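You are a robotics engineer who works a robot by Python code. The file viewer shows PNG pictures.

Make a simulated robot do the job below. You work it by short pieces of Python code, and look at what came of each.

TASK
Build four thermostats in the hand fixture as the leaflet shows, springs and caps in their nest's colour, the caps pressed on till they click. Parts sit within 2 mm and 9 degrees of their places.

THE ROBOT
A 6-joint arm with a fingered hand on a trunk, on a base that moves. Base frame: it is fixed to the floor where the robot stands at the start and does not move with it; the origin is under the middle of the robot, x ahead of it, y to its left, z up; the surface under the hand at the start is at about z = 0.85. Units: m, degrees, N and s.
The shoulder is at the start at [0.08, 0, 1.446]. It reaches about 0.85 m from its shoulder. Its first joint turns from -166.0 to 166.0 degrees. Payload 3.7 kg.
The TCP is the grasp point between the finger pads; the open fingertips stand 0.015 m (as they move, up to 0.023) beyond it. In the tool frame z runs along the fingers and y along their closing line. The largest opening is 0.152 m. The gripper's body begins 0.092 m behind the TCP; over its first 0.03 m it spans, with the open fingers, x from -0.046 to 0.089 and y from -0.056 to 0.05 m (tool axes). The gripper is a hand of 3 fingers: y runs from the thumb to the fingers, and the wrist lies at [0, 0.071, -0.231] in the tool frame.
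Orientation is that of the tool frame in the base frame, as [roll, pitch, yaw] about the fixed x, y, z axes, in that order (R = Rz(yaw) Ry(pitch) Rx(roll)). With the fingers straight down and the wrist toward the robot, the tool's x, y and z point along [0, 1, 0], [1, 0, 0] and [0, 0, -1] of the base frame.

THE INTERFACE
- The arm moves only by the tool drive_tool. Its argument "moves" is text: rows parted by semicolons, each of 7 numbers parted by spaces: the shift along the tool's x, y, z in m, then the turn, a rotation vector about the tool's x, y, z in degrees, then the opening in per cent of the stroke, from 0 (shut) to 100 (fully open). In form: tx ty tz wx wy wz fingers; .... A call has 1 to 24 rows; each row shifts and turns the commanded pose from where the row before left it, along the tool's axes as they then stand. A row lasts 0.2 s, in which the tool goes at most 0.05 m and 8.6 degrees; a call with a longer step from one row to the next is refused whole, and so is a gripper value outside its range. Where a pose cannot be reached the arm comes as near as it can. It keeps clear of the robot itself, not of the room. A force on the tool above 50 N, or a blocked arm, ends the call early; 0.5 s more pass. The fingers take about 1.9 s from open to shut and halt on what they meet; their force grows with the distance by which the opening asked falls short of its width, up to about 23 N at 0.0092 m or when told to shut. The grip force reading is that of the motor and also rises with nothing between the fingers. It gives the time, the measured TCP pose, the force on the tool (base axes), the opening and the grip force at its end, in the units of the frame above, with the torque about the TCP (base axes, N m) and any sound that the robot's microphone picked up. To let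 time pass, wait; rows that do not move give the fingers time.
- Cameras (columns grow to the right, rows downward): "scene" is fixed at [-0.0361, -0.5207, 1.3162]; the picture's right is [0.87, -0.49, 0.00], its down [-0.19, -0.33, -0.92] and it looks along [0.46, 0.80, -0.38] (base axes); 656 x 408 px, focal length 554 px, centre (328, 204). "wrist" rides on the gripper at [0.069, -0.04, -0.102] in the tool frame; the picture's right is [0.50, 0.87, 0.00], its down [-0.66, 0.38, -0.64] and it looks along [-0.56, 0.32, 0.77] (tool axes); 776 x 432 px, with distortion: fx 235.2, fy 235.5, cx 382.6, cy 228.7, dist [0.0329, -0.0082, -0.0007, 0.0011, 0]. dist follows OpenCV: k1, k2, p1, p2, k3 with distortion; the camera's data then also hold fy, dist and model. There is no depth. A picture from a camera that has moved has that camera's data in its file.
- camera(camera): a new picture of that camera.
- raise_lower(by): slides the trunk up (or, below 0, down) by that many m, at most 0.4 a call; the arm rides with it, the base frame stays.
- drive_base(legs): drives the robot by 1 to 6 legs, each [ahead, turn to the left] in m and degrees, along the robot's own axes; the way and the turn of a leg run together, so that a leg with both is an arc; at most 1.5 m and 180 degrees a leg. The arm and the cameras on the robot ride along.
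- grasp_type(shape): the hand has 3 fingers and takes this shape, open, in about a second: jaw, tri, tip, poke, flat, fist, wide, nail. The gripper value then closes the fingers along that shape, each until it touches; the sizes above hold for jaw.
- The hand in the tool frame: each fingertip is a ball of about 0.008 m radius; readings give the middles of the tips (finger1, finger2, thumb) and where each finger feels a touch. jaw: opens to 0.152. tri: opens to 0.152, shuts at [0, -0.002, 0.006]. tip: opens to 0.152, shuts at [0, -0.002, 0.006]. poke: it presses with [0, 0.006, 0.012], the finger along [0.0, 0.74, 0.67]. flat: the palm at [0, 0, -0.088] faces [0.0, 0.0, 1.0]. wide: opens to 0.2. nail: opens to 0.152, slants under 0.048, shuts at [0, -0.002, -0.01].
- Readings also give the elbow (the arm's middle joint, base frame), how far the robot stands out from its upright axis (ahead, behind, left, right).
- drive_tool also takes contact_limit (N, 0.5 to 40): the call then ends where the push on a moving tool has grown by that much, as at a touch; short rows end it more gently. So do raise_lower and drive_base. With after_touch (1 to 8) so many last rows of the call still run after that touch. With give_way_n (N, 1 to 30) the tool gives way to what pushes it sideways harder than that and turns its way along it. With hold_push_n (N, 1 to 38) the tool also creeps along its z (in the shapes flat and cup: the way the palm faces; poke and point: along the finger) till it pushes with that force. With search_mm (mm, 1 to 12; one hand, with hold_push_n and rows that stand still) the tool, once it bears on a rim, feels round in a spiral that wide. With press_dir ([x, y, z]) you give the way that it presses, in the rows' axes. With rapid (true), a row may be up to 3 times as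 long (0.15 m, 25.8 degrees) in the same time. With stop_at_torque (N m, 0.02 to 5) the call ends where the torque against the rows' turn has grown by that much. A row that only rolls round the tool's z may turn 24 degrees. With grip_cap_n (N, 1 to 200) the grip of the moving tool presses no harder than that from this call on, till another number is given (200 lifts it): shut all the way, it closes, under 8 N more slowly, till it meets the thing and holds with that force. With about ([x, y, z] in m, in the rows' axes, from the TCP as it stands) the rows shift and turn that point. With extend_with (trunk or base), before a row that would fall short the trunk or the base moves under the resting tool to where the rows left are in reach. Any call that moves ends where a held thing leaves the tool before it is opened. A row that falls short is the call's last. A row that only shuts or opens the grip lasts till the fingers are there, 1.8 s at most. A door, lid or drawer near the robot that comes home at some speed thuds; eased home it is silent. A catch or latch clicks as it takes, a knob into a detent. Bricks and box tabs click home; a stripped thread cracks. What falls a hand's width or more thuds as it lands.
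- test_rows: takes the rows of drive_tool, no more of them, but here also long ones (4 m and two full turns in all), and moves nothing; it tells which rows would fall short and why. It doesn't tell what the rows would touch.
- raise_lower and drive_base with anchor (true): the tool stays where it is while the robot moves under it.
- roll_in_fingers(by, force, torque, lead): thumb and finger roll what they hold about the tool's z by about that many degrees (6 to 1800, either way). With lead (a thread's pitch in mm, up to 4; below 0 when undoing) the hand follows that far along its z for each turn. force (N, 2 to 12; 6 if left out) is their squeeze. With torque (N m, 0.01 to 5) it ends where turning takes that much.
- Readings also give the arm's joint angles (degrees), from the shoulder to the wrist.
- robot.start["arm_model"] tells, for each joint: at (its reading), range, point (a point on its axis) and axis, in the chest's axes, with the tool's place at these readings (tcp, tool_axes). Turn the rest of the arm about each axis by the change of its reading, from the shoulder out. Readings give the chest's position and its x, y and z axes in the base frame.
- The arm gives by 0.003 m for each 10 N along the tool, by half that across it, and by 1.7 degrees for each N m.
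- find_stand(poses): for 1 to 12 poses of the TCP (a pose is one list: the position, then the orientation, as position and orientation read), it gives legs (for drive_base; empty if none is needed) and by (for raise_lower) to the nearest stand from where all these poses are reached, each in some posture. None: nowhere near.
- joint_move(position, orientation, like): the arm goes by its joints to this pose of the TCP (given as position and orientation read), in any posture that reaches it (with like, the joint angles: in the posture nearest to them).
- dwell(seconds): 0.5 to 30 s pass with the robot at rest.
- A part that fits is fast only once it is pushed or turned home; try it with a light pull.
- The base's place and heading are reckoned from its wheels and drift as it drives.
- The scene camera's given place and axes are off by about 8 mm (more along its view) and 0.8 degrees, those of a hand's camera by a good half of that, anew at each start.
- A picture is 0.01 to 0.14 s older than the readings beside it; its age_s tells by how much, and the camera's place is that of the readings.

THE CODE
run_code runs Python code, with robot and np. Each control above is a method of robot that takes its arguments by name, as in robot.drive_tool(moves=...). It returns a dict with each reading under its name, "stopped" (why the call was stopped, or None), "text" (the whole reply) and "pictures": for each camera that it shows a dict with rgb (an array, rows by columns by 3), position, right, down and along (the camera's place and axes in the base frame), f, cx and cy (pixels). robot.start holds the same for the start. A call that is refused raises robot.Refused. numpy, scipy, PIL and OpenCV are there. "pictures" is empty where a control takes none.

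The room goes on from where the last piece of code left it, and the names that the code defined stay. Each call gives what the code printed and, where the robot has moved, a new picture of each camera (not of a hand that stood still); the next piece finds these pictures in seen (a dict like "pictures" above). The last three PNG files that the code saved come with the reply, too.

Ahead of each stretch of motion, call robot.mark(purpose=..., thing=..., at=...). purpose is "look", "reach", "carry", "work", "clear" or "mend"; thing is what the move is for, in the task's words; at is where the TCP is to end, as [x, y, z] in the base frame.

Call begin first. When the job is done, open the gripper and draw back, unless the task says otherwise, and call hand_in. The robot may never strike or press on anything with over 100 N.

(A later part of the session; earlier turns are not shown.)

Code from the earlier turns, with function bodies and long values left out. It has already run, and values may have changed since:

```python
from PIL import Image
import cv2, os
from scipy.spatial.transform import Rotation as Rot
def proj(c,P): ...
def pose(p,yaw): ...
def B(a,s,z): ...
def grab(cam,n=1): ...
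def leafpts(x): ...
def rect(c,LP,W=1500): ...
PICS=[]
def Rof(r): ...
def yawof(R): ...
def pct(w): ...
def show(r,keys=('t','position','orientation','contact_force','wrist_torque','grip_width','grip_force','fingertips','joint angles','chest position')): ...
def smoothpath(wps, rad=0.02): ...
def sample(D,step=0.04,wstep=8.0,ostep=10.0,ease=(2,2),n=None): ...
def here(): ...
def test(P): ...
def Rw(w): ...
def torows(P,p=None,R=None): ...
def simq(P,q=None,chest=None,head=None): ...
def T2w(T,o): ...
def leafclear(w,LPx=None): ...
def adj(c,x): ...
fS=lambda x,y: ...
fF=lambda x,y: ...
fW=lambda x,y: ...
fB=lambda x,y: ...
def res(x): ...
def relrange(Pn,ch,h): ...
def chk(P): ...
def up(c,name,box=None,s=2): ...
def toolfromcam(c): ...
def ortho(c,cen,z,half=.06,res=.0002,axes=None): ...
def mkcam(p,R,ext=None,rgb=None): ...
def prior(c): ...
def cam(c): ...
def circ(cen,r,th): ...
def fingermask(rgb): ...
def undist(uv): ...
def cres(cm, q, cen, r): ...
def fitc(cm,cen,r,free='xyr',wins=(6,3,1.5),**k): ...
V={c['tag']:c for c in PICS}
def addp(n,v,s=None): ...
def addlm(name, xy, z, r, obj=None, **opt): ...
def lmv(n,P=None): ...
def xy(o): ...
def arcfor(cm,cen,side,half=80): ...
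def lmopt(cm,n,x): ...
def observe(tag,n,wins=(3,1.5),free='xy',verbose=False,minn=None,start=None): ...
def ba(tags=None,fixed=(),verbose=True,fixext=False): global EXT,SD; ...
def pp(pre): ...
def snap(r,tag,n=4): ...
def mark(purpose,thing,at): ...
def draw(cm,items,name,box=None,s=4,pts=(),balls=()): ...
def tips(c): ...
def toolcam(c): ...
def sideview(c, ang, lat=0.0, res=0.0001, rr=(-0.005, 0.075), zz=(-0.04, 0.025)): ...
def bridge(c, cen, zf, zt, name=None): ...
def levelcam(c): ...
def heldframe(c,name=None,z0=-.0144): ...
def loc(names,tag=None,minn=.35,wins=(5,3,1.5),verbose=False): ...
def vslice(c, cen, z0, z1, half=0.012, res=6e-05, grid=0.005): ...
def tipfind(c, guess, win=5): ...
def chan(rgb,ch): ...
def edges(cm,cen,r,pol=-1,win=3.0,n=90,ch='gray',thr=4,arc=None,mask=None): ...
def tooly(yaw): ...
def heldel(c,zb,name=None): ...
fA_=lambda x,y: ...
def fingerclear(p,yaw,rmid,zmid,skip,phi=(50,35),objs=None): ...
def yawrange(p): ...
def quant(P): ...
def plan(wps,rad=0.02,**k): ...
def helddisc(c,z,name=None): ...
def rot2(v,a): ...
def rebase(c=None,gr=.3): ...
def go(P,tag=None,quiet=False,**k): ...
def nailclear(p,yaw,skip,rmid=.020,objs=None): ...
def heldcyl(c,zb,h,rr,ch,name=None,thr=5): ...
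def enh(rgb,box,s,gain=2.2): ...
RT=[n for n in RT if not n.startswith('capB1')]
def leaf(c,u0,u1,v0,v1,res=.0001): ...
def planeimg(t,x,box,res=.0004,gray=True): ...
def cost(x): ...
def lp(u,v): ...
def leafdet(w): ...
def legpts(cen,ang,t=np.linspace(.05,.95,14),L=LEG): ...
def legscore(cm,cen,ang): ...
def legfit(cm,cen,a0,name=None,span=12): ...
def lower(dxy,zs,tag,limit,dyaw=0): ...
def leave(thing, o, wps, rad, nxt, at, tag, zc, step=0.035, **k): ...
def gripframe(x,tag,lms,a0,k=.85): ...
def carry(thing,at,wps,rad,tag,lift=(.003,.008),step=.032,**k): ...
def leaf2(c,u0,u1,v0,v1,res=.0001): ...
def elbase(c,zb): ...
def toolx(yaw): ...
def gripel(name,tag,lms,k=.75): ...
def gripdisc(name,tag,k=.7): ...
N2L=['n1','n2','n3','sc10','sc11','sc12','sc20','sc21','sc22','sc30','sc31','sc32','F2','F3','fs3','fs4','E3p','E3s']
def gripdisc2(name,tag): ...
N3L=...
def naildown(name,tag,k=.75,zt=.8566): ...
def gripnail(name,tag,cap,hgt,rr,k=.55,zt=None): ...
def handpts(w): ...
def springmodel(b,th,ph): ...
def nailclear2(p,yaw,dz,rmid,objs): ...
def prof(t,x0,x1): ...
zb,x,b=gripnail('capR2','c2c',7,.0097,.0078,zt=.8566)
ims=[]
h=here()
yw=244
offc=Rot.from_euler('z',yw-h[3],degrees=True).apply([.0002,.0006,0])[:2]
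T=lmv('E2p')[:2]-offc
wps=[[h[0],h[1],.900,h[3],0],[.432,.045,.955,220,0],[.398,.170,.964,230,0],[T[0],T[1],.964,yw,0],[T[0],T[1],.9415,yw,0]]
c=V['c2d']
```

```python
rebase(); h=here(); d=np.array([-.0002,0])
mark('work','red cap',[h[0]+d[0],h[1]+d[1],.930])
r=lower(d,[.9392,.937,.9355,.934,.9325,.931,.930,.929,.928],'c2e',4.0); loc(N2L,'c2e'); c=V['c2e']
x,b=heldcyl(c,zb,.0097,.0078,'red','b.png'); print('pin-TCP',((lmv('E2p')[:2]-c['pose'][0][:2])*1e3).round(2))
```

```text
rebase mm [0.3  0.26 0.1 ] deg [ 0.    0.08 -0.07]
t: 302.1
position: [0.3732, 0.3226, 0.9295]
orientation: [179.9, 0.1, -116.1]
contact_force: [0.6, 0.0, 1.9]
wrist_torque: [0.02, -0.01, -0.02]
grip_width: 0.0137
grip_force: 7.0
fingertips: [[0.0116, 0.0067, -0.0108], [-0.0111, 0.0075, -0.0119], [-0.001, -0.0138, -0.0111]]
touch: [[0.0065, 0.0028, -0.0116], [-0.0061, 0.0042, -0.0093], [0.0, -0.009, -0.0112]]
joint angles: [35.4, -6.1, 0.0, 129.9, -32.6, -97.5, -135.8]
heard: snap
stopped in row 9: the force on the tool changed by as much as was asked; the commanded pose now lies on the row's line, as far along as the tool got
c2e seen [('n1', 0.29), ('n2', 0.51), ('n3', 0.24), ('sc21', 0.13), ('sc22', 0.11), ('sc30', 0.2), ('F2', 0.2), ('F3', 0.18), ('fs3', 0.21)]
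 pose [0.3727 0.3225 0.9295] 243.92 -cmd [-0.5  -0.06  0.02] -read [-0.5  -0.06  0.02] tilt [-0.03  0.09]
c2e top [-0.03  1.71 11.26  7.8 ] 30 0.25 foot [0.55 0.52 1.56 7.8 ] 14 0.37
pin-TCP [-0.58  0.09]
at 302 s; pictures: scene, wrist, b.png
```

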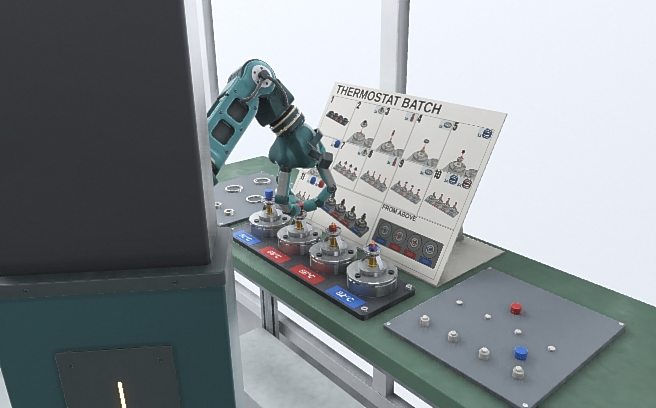

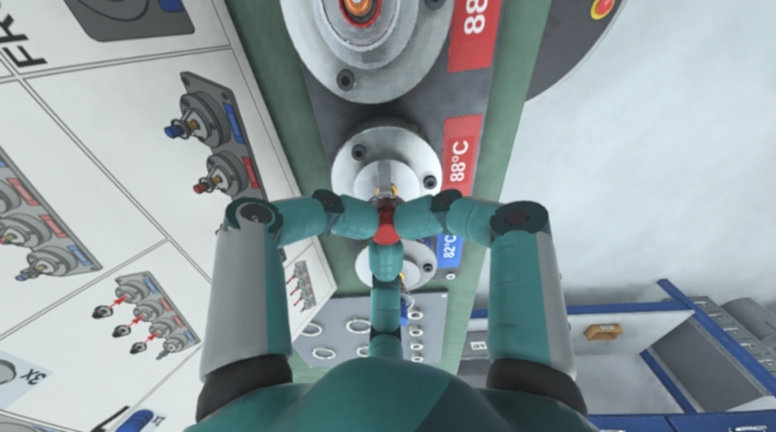

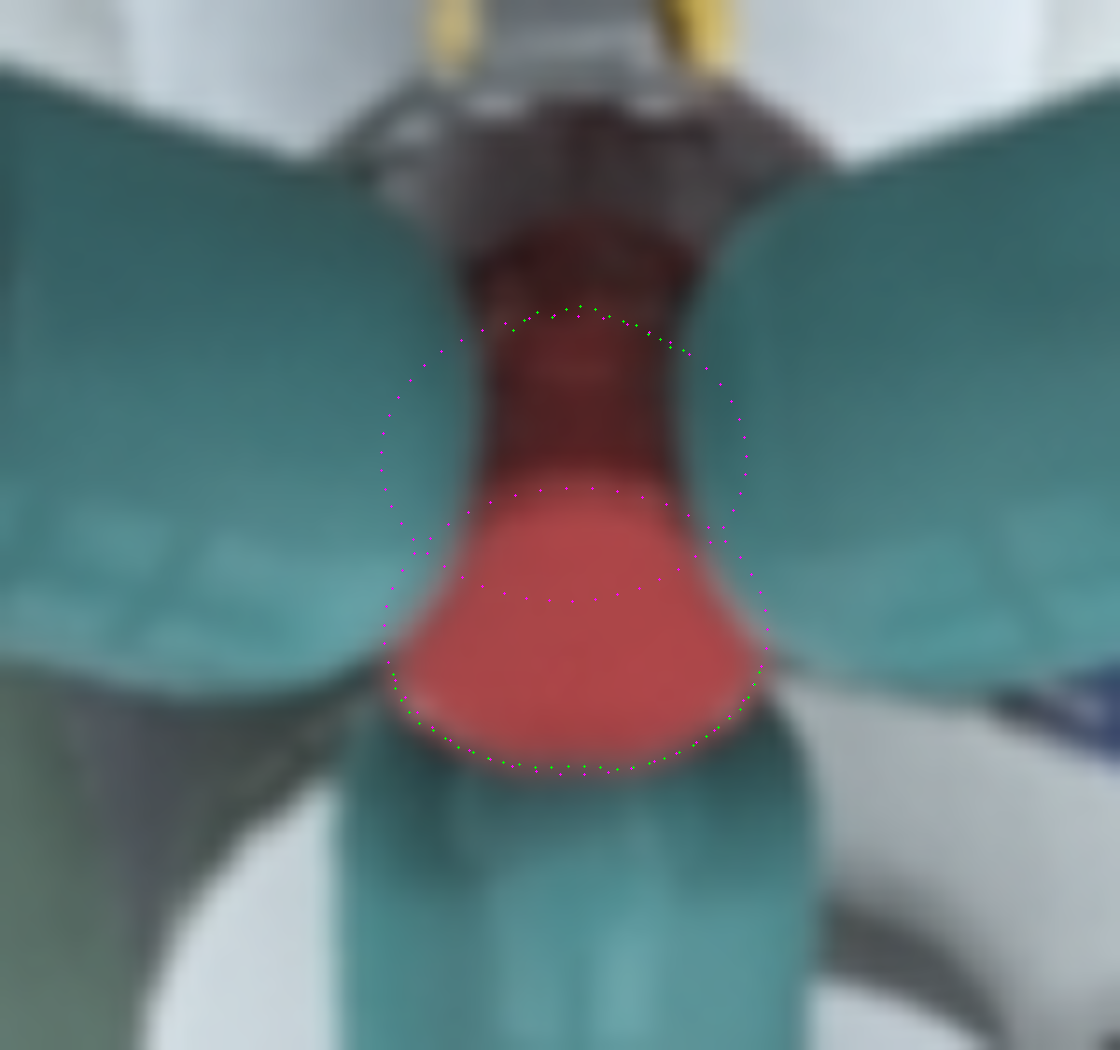

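```python
rebase(); h=here()
mark('work','red cap',[h[0],h[1],h[2]+.0025])
r=lower((0,0),[h[2]+.0012,h[2]+.0025],'c2f',2.5); loc(['n1','n2','n3','sc21','sc22','sc30','F3','fs3'],'c2f')
ims=[enh(V[t]['rgb'],(346,150,426,260),8,gain=1.2) for t in ('c2e','c2f')]
Image.fromarray(np.hstack(ims)).save('a.png')
```

```text
rebase mm [-0.5  -0.06  0.02] deg [ 0.09  0.03 -0.06]
t: 303.0
position: [0.3721, 0.3218, 0.9305]
orientation: [179.9, 0.1, -116.1]
contact_force: [-0.1, 0.5, -0.7]
wrist_torque: [0.02, 0.01, 0.03]
grip_width: 0.0131
grip_force: 6.5
fingertips: [[0.0116, 0.0067, -0.0108], [-0.0111, 0.0075, -0.0119], [-0.001, -0.0138, -0.0111]]
touch: [[0.007, 0.0035, -0.0093], [-0.0059, 0.0043, -0.0103], [0.0005, -0.0081, -0.0103]]
joint angles: [35.4, -6.0, 0.0, 130.2, -32.6, -97.8, -136.0]
c2f seen [('n1', 0.24), ('n2', 0.55), ('n3', 0.29), ('sc21', 0.23), ('sc22', 0.18), ('sc30', 0.28), ('F3', 0.16), ('fs3', 0.22)]
 pose [0.3723 0.3224 0.9311] 243.92 -cmd [-0.35 -0.09 -0.89] -read [0.25 0.64 0.62] tilt [-0.05  0.11]
at 303 s; pictures: scene, wrist, a.png
```

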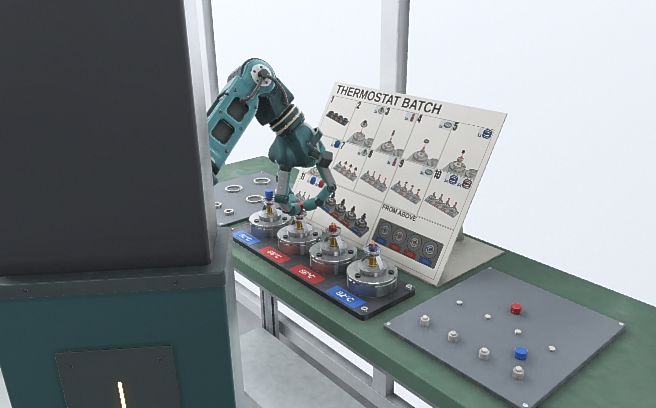

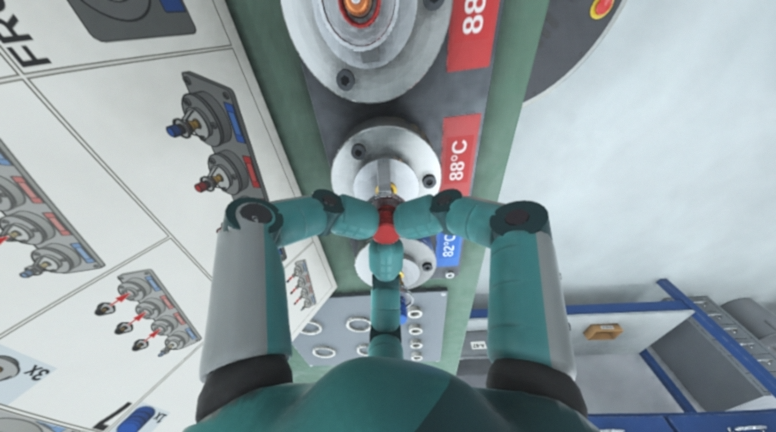

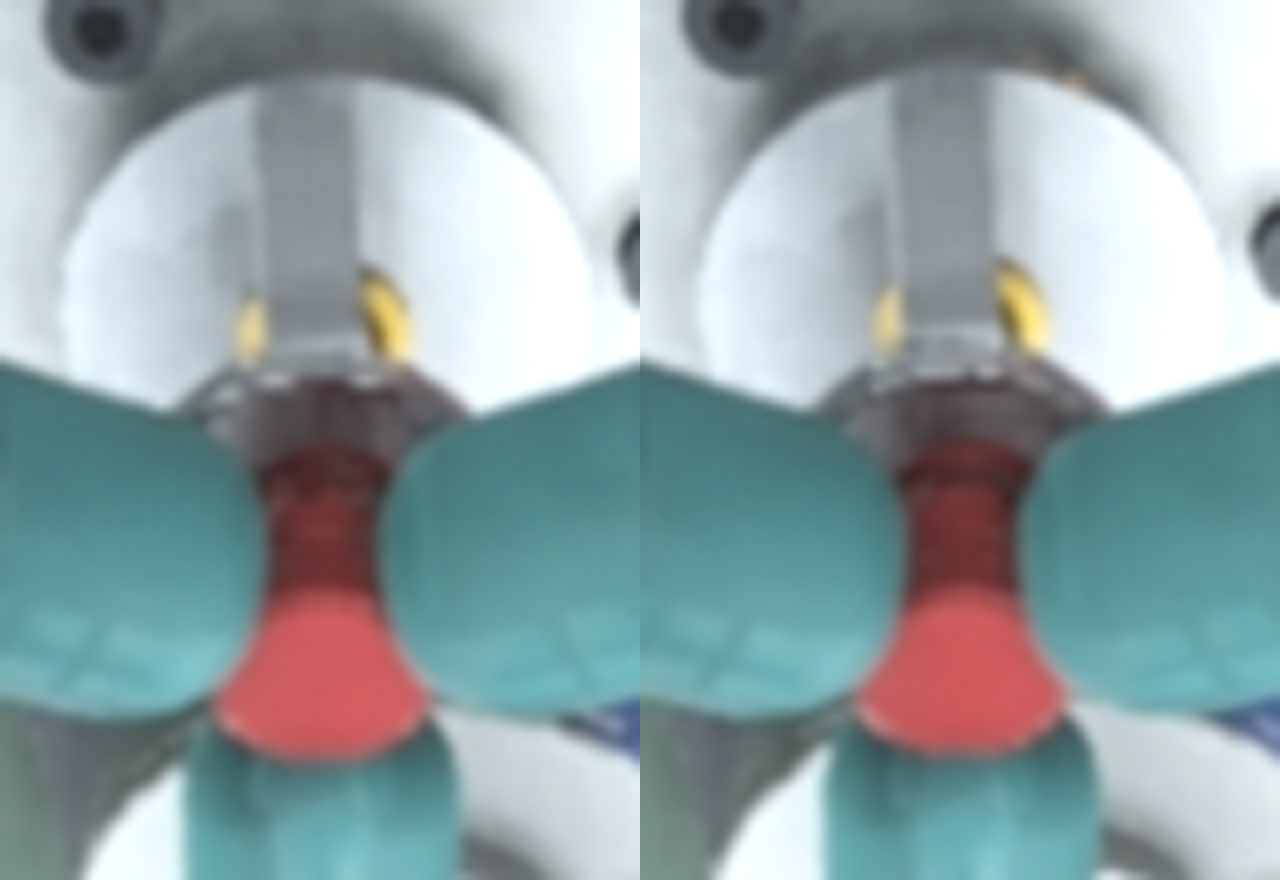

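```python
def shift(t0,t1,box,rng=3):
    A=V[t0]['rgb'].astype(np.float32); B=V[t1]['rgb'].astype(np.float32); x0,y0,x1,y1=box
    a=A[y0:y1,x0:x1]; a=(a-a.mean((0,1)))/a.std(); best=(-9,)
    X,Y=np.meshgrid(np.arange(x0,x1,dtype=np.float32),np.arange(y0,y1,dtype=np.float32))
    for dy in np.arange(-rng,rng,.1):
        for dx in np.arange(-1.5,1.5,.1):
            b=cv2.remap(B,X+np.float32(dx),Y+np.float32(dy),cv2.INTER_CUBIC); b=(b-b.mean((0,1)))/b.std()
            best=max(best,(float((a*b).mean()),round(dx,1),round(dy,1)))
    return np.round(best,3)
for nm,box in dict(frame=(368,154,404,168),elem=(390,180,400,192),discrim=(376,194,398,201),spring=(381,202,393,208),captop=(378,238,396,249),capnear=(382,220,392,228),finger=(345,194,365,205)).items():
    print(nm,shift('c2e','c2f',box),shift('c1f','c1g',box))
for t0,t1 in (('c2e','c2f'),):
    for z,rr in ((.8954,.0234),(.925,.014),(.942,.0078)):
        pt=np.r_[xy('F2')+rr*toolx(244+30),z][None]; print(z,proj(cam(V[t0]),pt),proj(cam(V[t1]),pt)-proj(cam(V[t0]),pt))
ims=[enh(V[t]['rgb'],(346,150,426,260),8,gain=1.2) for t in ('c1f','c1g')]
Image.fromarray(np.hstack(ims)).save('a.png')
```

```text
frame [ 0.97 -0.5  -1.1 ] [ 0.969  0.3   -1.7  ]
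elem [ 0.958 -0.7   -1.3  ] [ 0.989  0.2   -2.4  ]
discrim [ 0.878 -0.8   -0.8  ] [ 0.821  0.9   -1.   ]
spring [ 0.478 -1.2   -1.5  ] [ 0.309  1.4   -0.7  ]
captop [0.757 0.2   0.3  ] [ 0.316  1.4   -2.1  ]
capnear [ 0.336  1.1   -0.3  ] [0.261 0.9   0.4  ]
finger [ 0.928 -0.1   -0.2  ] [ 0.83  0.5  -0.2 ]
0.8954 [[386.7148 159.1789]] [[-0.5891 -0.972 ]]
0.925 [[386.8036 196.616 ]] [[-0.6448 -1.4114]]
0.942 [[386.8513 223.5654]] [[-0.6811 -1.7667]]
at 303 s; pictures: a.png
```

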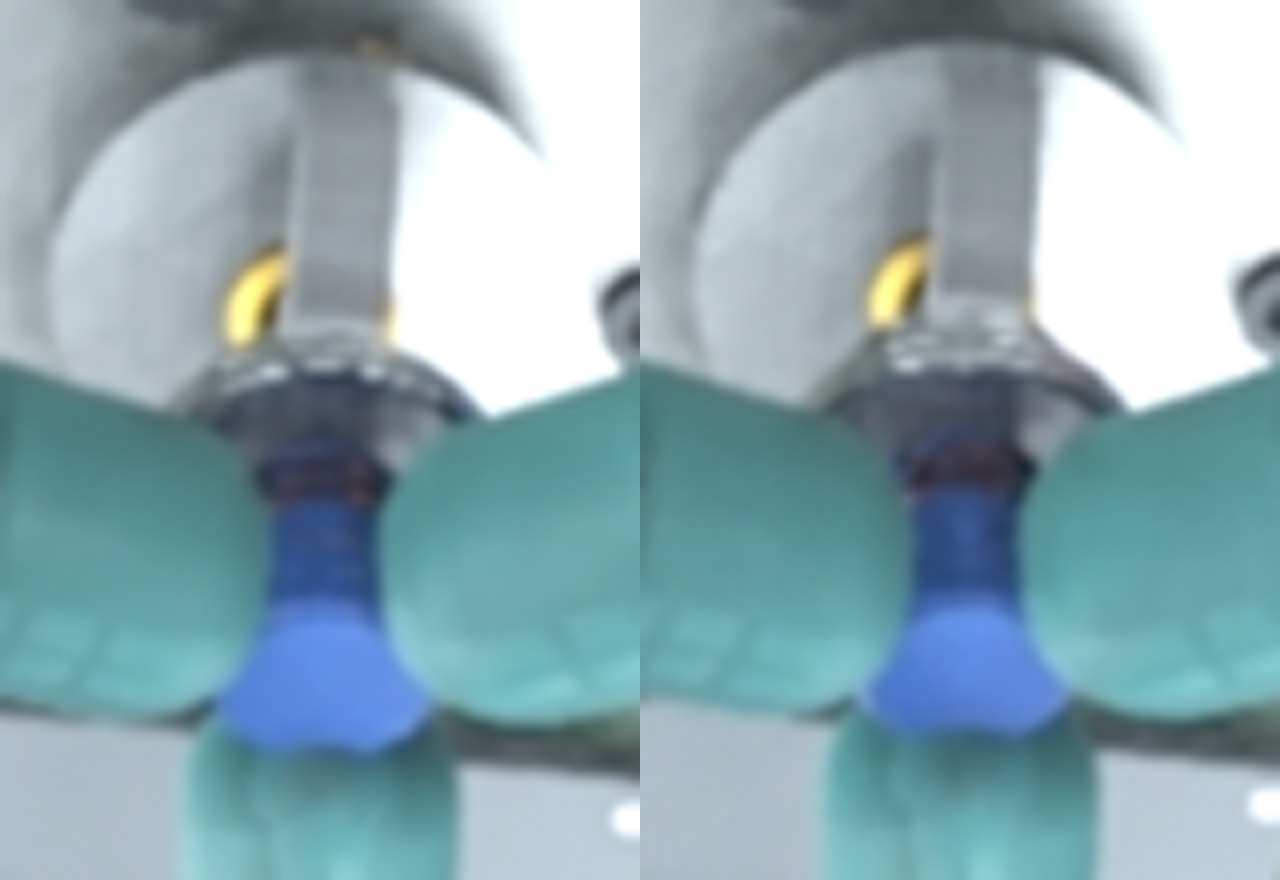

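```python
def ycent(t,box):
    x0,y0,x1,y1=box; a=V[t]['rgb'][y0:y1,x0:x1].astype(float); w=np.clip((a[...,0]+a[...,1])/2-a[...,2]-12,0,None)
    Y,X=np.mgrid[y0:y1,x0:x1]; return np.array([(w*X).sum(),(w*Y).sum()])/w.sum(), w.sum(), w.sum(1).round()
for t in ('c2e','c2f'): print(t,ycent(t,(388,176,402,197)))
for t in ('c1e','c1f','c1g'): print(t,ycent(t,(370,174,384,197)))
print([ (c['tag']) for c in PICS if c['tag'].startswith('c1')])
up(V['c2d'],'a.png',(160,60,280,200),8)
```

```text
c2e (array([394.0771, 189.5578]), np.float64(2387.0), array([  0.,   0.,   0.,   0.,   0.,   0.,   0.,   0.,  14.,  92., 187., 266., 308., 324., 313., 292., 256., 192., 110.,  32.,   0.]))
c2f (array([393.4857, 188.2717]), np.float64(2549.0), array([  0.,   0.,   0.,   0.,   0.,   0.,   0.,  36., 128., 224., 296., 332., 341., 334., 314., 266., 182.,  84.,  12.,   0.,   0.]))
c1e (array([377.8792, 185.8897]), np.float64(3510.0), array([  0.,   0.,   0.,   0.,   0.,   0.,  28., 128., 250., 352., 410., 432., 430., 413., 384., 328., 232., 111.,  14.,   0.,   0.,   0.,   0.]))
c1f (array([377.2294, 186.715 ]), np.float64(3860.0), array([  0.,   0.,   0.,   0.,   0.,   0.,   0.,  51., 166., 306., 416., 472., 479., 452., 415., 376., 326., 243., 131.,  26.,   0.,   0.,   0.]))
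c1g (array([377.5564, 184.925 ]), np.float64(3285.5), array([  0.,   0.,   0.,   0.,   0.,   6.,  84., 205., 324., 404., 441., 446., 426., 381., 301., 190.,  76.,   4.,   0.,   0.,   0.,   0.,   0.]))
['c1a', 'c1b', 'c1c', 'c1d', 'c1e', 'c1f', 'c1g']
at 303 s; pictures: a.png
```

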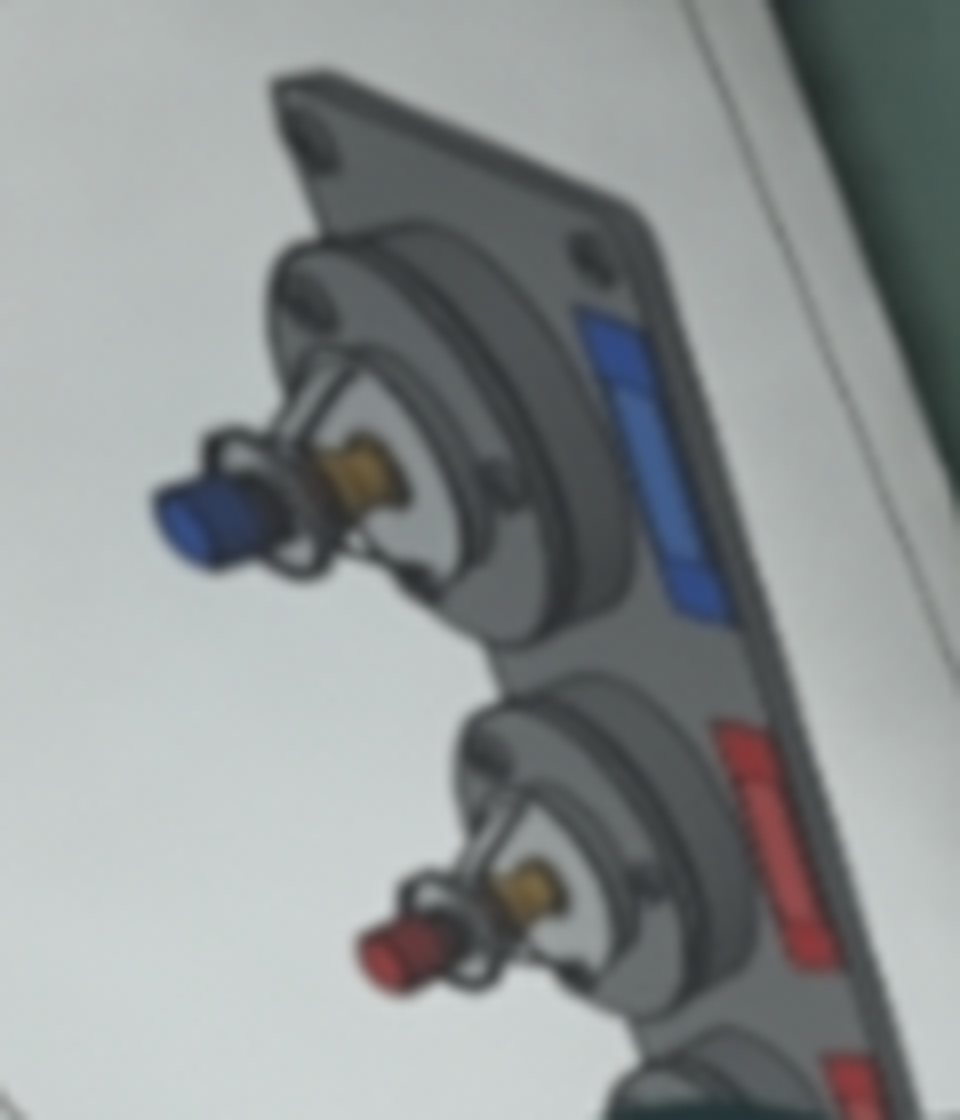

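```python
rebase(); h=here(); C=xy('capR1'); yw=224
wps=[[h[0],h[1],.968,h[3],17],[.398,.170,.968,230,17],[.435,.045,.958,224,17],[.500,-.022,.930,yw,17],[C[0],C[1],.905,yw,17],[C[0],C[1],.8695,yw,17]]
rad=[.012,.04,.04,.03,.02]
Pt=sample(smoothpath([np.r_[h[:4],17]]+wps,rad),step=.036); print(Pt.round(4)); print(chk(Pt))
```

```text
rebase mm [-0.35 -0.09 -0.89] deg [ 0.11  0.05 -0.04]
[[  0.3723   0.3224   0.943  243.948   17.    ]
 [  0.373    0.3188   0.9657 243.61    17.    ]
 [  0.3788   0.2841   0.968  240.4408  17.    ]
 [  0.3847   0.249    0.968  237.2276  17.    ]
 [  0.3906   0.2139   0.968  234.0143  17.    ]
 [  0.3972   0.1789   0.9675 231.0665  17.    ]
 [  0.4057   0.1444   0.9659 228.8155  17.    ]
 [  0.4157   0.1103   0.9632 227.1325  17.    ]
 [  0.4259   0.0763   0.9604 225.5124  17.    ]
 [  0.4408   0.0444   0.9551 224.372   17.    ]
 [  0.4619   0.0173   0.9464 224.      17.    ]
 [  0.4858  -0.007    0.9361 224.      17.    ]
 [  0.513   -0.0256   0.9229 224.      17.    ]
 [  0.541   -0.0356   0.904  224.      17.    ]
 [  0.5463  -0.0374   0.8814 224.      17.    ]
 [  0.5463  -0.0374   0.8695 224.      17.    ]]
rows 16 ik err 0.0 q min [  35.   -5.   71.  -33. -105. -166.] max [  96.   27.  138.  -10.  -60. -138.] leaf 0.052
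True
at 303 s; pictures: none, as the robot has not moved
```

```python
mark('work','red cap',[h[0],h[1],h[2]-.0008])
go(np.array([[h[0],h[1],h[2]-.0008,h[3],0]]),quiet=True)
r=leave('red cap',17,wps,rad,'red cap',[C[0],C[1],.857],'c3a',.968,step=.036)
loc([n for n in RT if not n.startswith('capB2')],'c3a'); c=V['c3a']; print('part-TCP',((xy('capR1')-c['pose'][0][:2])*1e3).round(2))
s,_=grab('scene',8); up(s,'a.png',(240,175,420,300),8); up(c,'b.png',(320,150,450,280),7)
```

```text
t 303.7 [0.3721, 0.3215, 0.9289] F [0.7, -0.3, -0.7] w 0.0131 6.7 stopped None
rows 16 ik err 0.0 q min [  35.   -5.   71.  -33. -105. -166.] max [  96.   27.  138.  -10.  -60. -138.] leaf 0.052
t 304.9 [0.3721, 0.3215, 0.9289] F [0.5, 0.3, -0.8] w 0.0248 0.0 stopped None
t: 308.5
position: [0.5473, -0.0385, 0.8707]
orientation: [-180.0, 0.0, -136.1]
contact_force: [0.1, 0.2, 0.8]
wrist_torque: [-0.03, -0.01, -0.01]
grip_width: 0.0251
grip_force: 0.2
fingertips: [[0.0176, 0.0096, -0.0104], [-0.0182, 0.0112, -0.0098], [-0.0004, -0.0209, -0.0102]]
joint angles: [95.0, 27.2, 0.0, 70.8, -12.5, -59.8, -160.7]
c3a seen [('capR1t', 0.15), ('capR1b', 0.15), ('d1peg', 0.28), ('d2peg', 0.21), ('d3peg', 0.08), ('tscr', 0.25), ('tscr2', 0.15), ('tscr3', 0.28), ('fs1', 0.26)]
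 pose [ 0.5479 -0.0376  0.8702] 223.81 -cmd [ 1.62 -0.15  0.66] -read [ 0.58  0.95 -0.54] tilt [-0.05 -0.03]
part-TCP [-1.63  0.11]
at 309 s; pictures: scene, wrist, a.png, b.png
```

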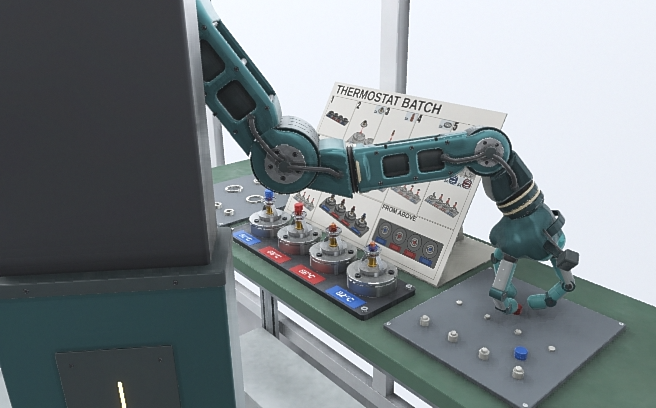

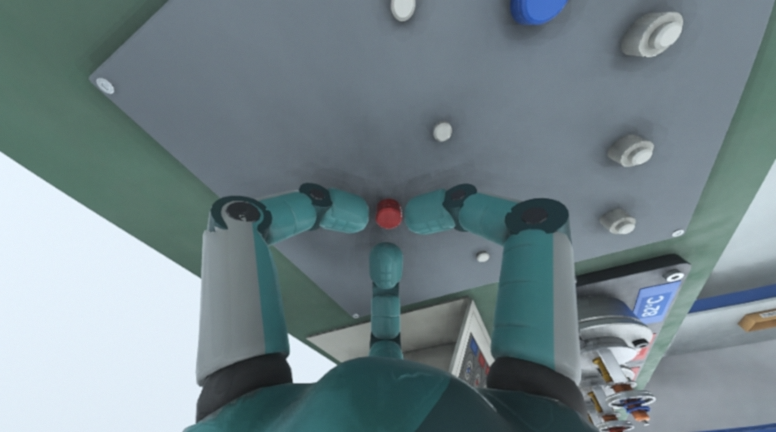

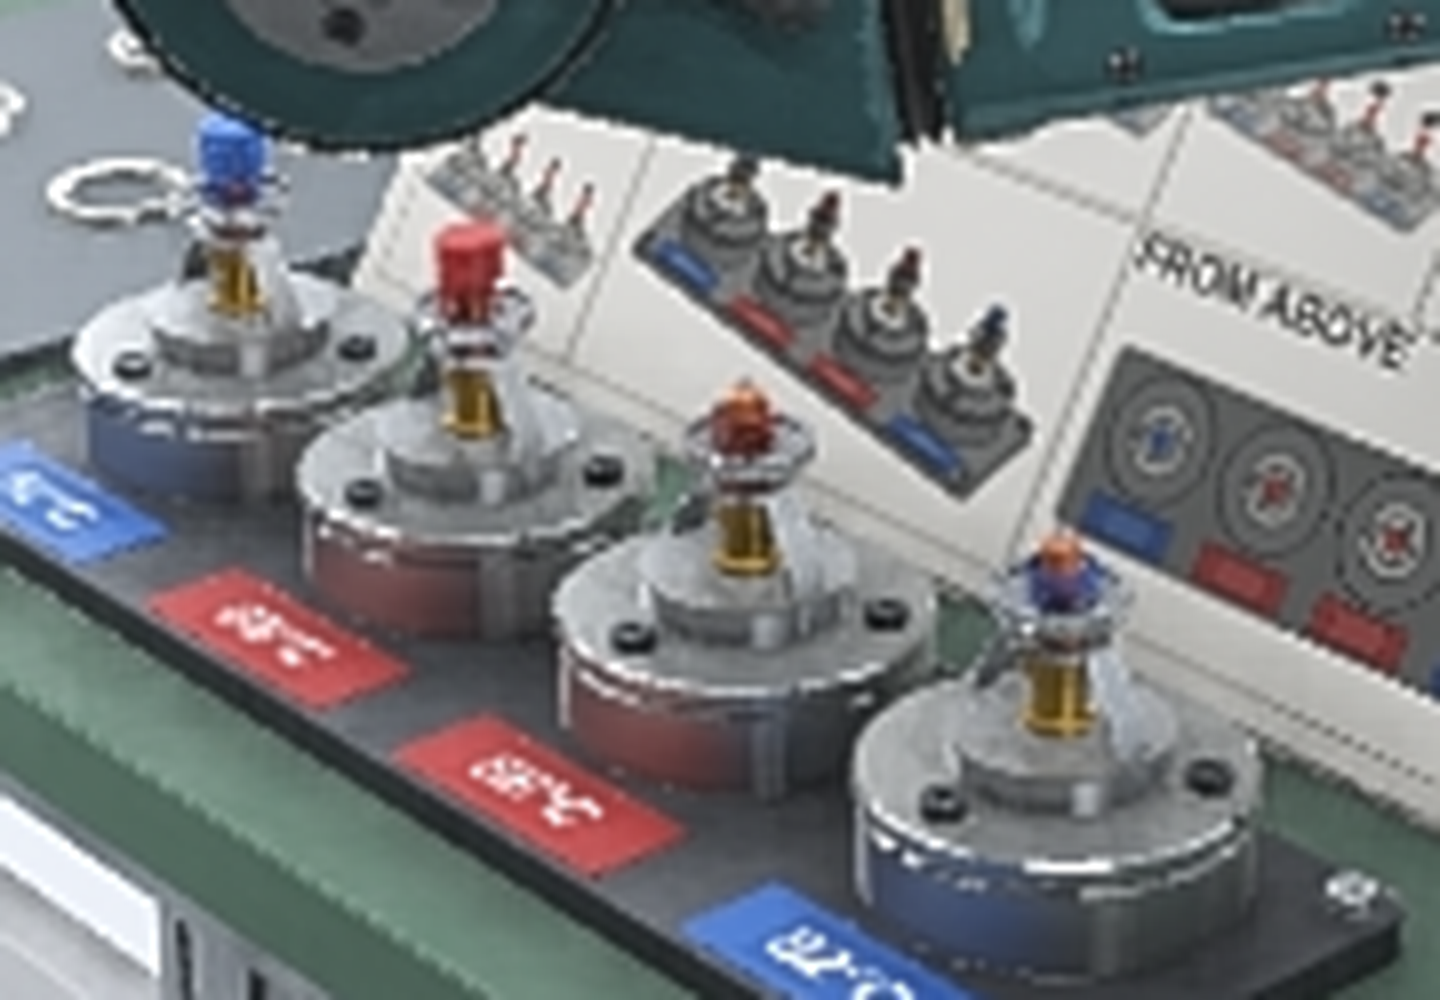

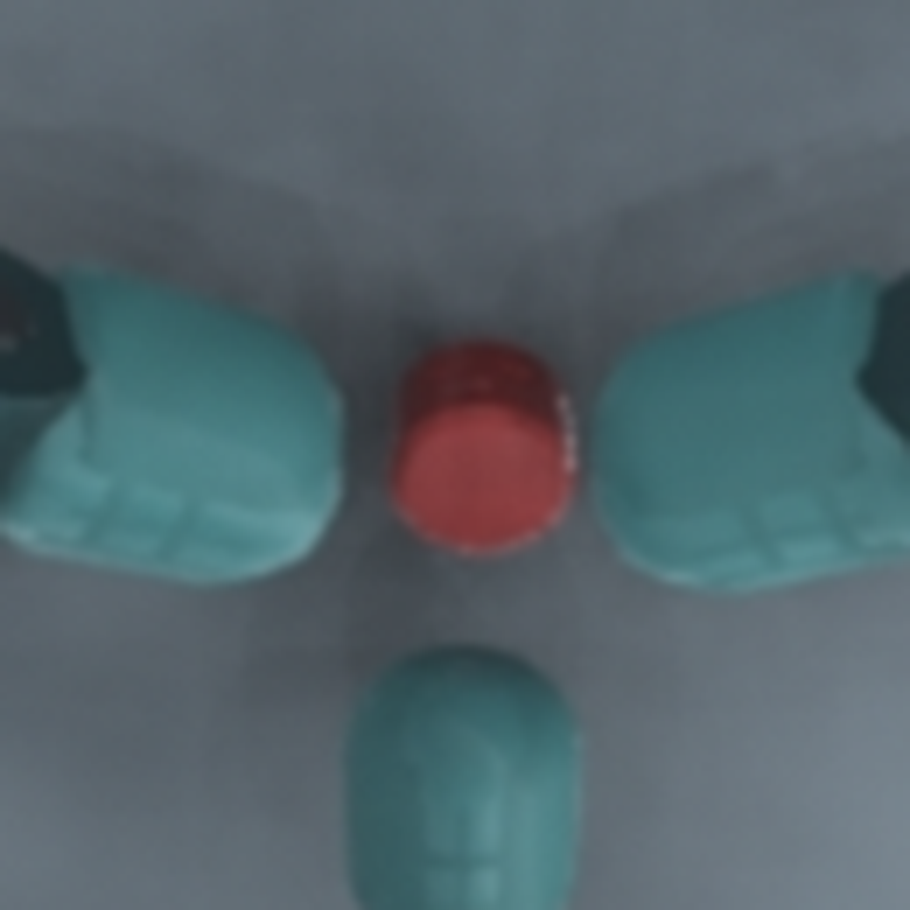

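```python
RTall=list(RT); RT[:]=[n for n in RT if not n.startswith('capB2')]
r=naildown('capR1','c3b',k=.7,zt=.8565)
```

```text
rebase mm [ 1.62 -0.15  0.66] deg [-0.03  0.05 -0.19]
t: 309.8
position: [0.5459, -0.0386, 0.8558]
orientation: [-179.9, 0.1, -136.1]
contact_force: [-0.1, -0.4, -0.3]
wrist_torque: [-0.01, 0.01, 0.05]
grip_width: 0.0251
grip_force: 0.0
fingertips: [[0.0176, 0.0096, -0.0104], [-0.0182, 0.0112, -0.0098], [-0.0004, -0.0209, -0.0102]]
joint angles: [95.1, 26.9, 0.0, 68.5, -12.8, -57.1, -160.1]
c3b seen [('capR1t', 0.19), ('capR1b', 0.34), ('d1peg', 0.26), ('d2peg', 0.25), ('d3peg', 0.09), ('tscr', 0.25), ('tscr2', 0.18), ('tscr3', 0.22), ('fs1', 0.26)]
 pose [ 0.5465 -0.038   0.857 ] 223.77 -cmd [-0.26 -0.56  0.53] -read [0.58 0.56 1.23] tilt [ 0.08 -0.04]
part-TCP [-0.23  0.56]
at 310 s; pictures: scene, wrist, a.png
```

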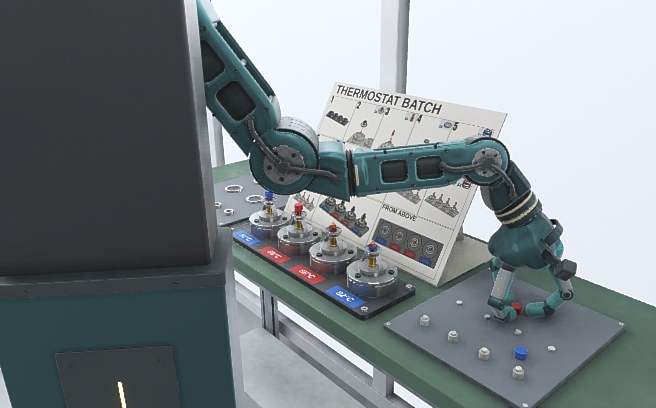

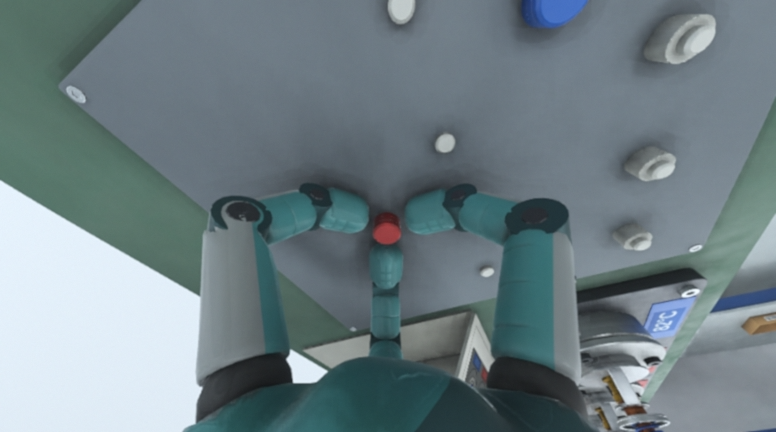

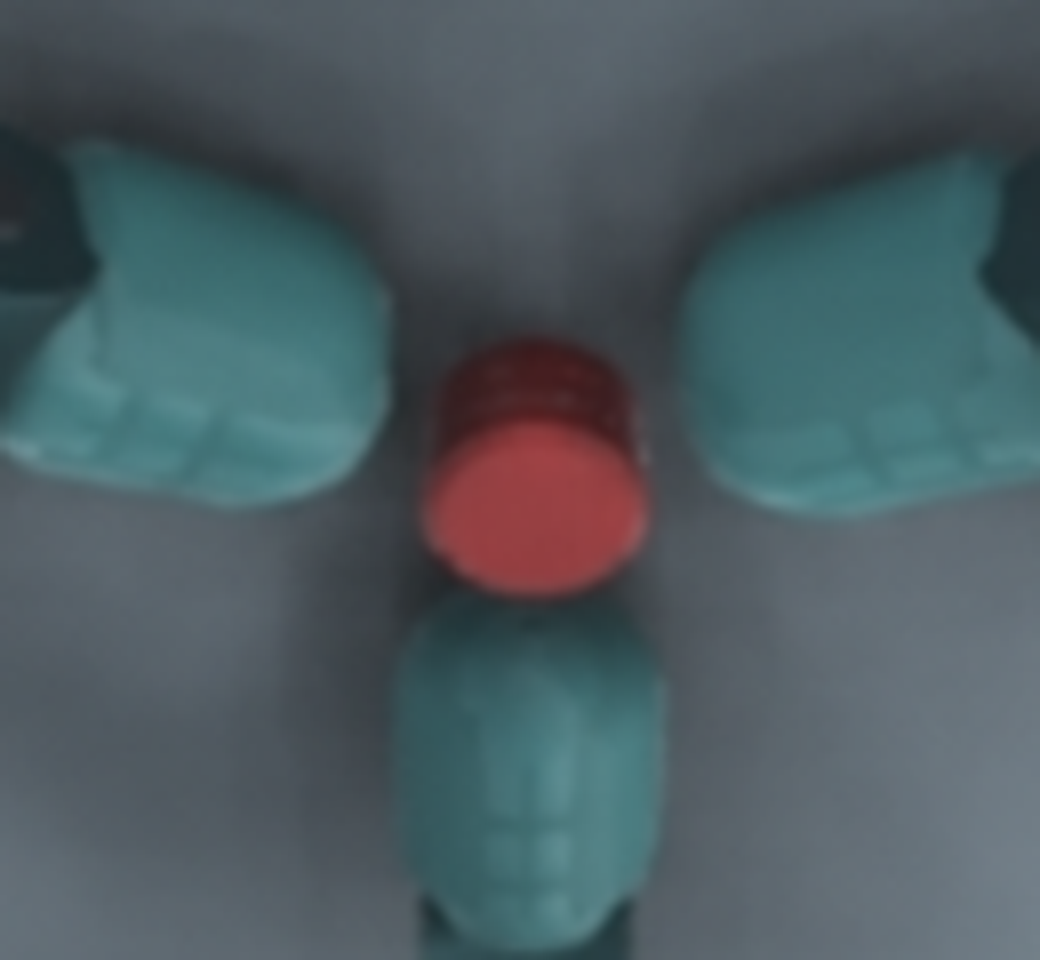

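```python
zb,x,b=gripnail('capR1','c3c',7,.0097,.0078); print(zb)
```

```text
rebase mm [-0.26 -0.56  0.53] deg [-0.04 -0.08 -0.18]
t: 311.3
position: [0.5447, -0.0385, 0.856]
orientation: [-179.9, 0.1, -136.1]
contact_force: [0.1, -0.4, 1.4]
mean force: [-0.36, -0.12, 0.0]
wrist_torque: [0.02, -0.01, 0.0]
grip_width: 0.0137
grip_force: 7.2
fingertips: [[0.0123, 0.007, -0.0114], [-0.0125, 0.0073, -0.0113], [-0.0004, -0.013, -0.0112]]
touch: [[0.0061, 0.0045, -0.0092], [-0.0074, 0.004, -0.012], [-0.0003, -0.0072, -0.0105]]
joint angles: [95.1, 26.7, 0.0, 68.6, -12.8, -57.0, -160.1]
c3c seen [('d1peg', 0.21), ('d2peg', 0.29), ('d3peg', 0.13), ('tscr', 0.29), ('tscr2', 0.19), ('tscr3', 0.16), ('fs1', 0.27)]
 pose [ 0.5455 -0.0376  0.8559] 223.78 -cmd [-0.97  0.   -1.15] -read [ 0.84  0.93 -0.12] tilt [ 0.09 -0.04]
part-TCP [0.7  0.06]
c3c top [-0.31  1.09 12.62  7.8 ] 29 0.2 foot [-0.83  0.82  2.92  7.8 ] 13 0.3
0.0029190523312515593
at 311 s; pictures: scene, wrist, b.png
```

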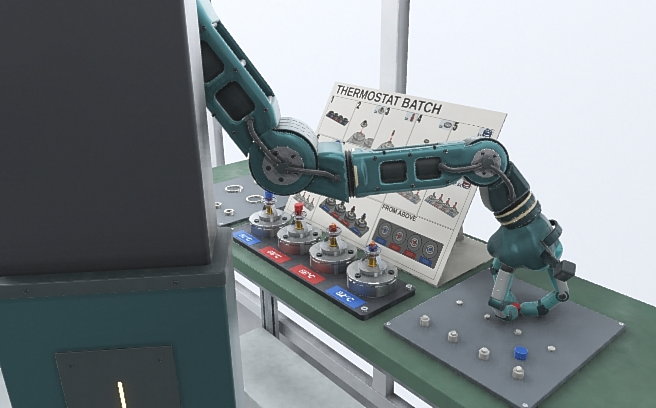

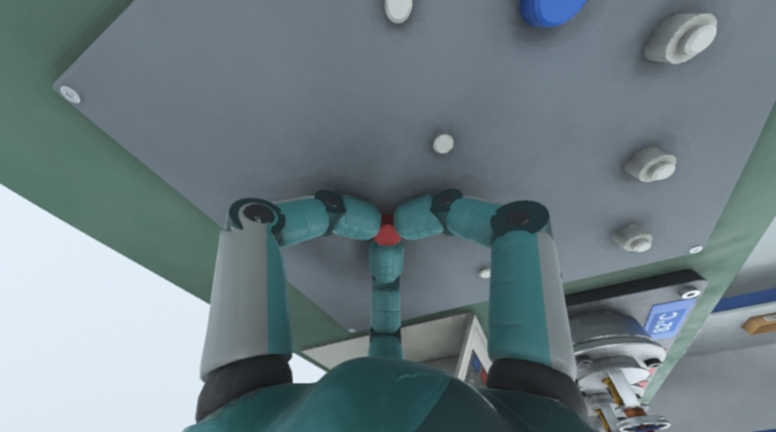

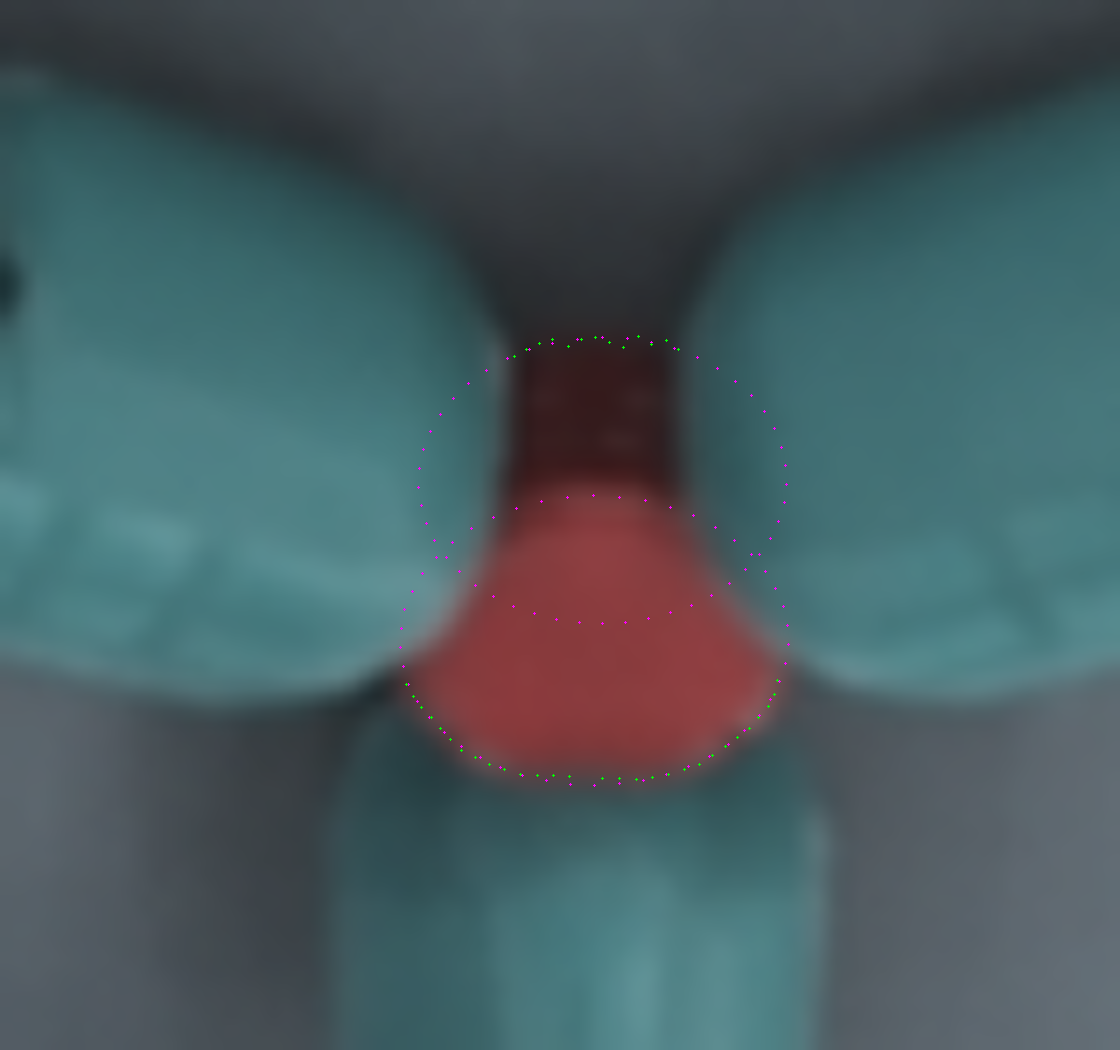

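```python
rebase(); h=here(); yw=229
offc=rot2([-.0005,.0008],yw-h[3]); T=lmv('E3p')[:2]-offc
wps=[[h[0],h[1],.895,h[3],0],[.495,-.018,.935,223,0],[.432,.050,.960,223,0],[T[0]+.006,T[1]-.04,.964,yw-1,0],[T[0],T[1],.962,yw,0],[T[0],T[1],.9402,yw,0]]
r=carry('red cap',[T[0],T[1],.9402],wps,[.02,.03,.04,.015,.012],'c3d',lift=(.002,.006),step=.032)
N3=[n for n in N3L if not n.startswith('E4')]
loc(N3,'c3d'); c=V['c3d']
x,b=heldcyl(c,zb,.0097,.0078,'red','b.png'); print('pin-TCP',((lmv('E3p')[:2]-c['pose'][0][:2])*1e3).round(2))
up(c,'a.png',(330,150,440,270),8)
```

```text
rebase mm [-0.97  0.   -1.15] deg [-0.04 -0.09 -0.11]
rows 17 ik err 0.0 q min [  56.   -5.   69.  -30. -101. -165.] max [  96.   27.  135.  -11.  -57. -141.] leaf 0.058
t: 315.2
position: [0.3901, 0.2281, 0.9423]
orientation: [179.7, -0.2, -130.9]
contact_force: [-0.5, 0.0, 0.5]
wrist_torque: [0.01, 0.01, 0.01]
grip_width: 0.0126
grip_force: 7.2
fingertips: [[0.0123, 0.007, -0.0114], [-0.012, 0.007, -0.0114], [0.0, -0.0136, -0.0107]]
touch: [[0.0063, 0.004, -0.0091], [-0.0075, 0.0034, -0.0104], [0.0004, -0.0083, -0.0094]]
joint angles: [55.8, -5.2, 0.0, 131.8, -30.2, -97.8, -141.4]
c3d seen [('n3', 0.22), ('n4', 0.18), ('sc20', 0.55), ('sc21', 0.47), ('sc31', 0.16), ('sc32', 0.1), ('F2', 0.21), ('F3', 0.23), ('F4', 0.17)]
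 pose [0.3894 0.2281 0.9409] 229.13 -cmd [-0.85 -0.27  0.7 ] -read [-0.73  0.02 -1.4 ] tilt [-0.31  0.05]
c3d top [-0.18  0.6  12.62  7.8 ] 27 0.28 foot None 6 9
pin-TCP [0.28 1.03]
at 315 s; pictures: scene, wrist, b.png, a.png
```

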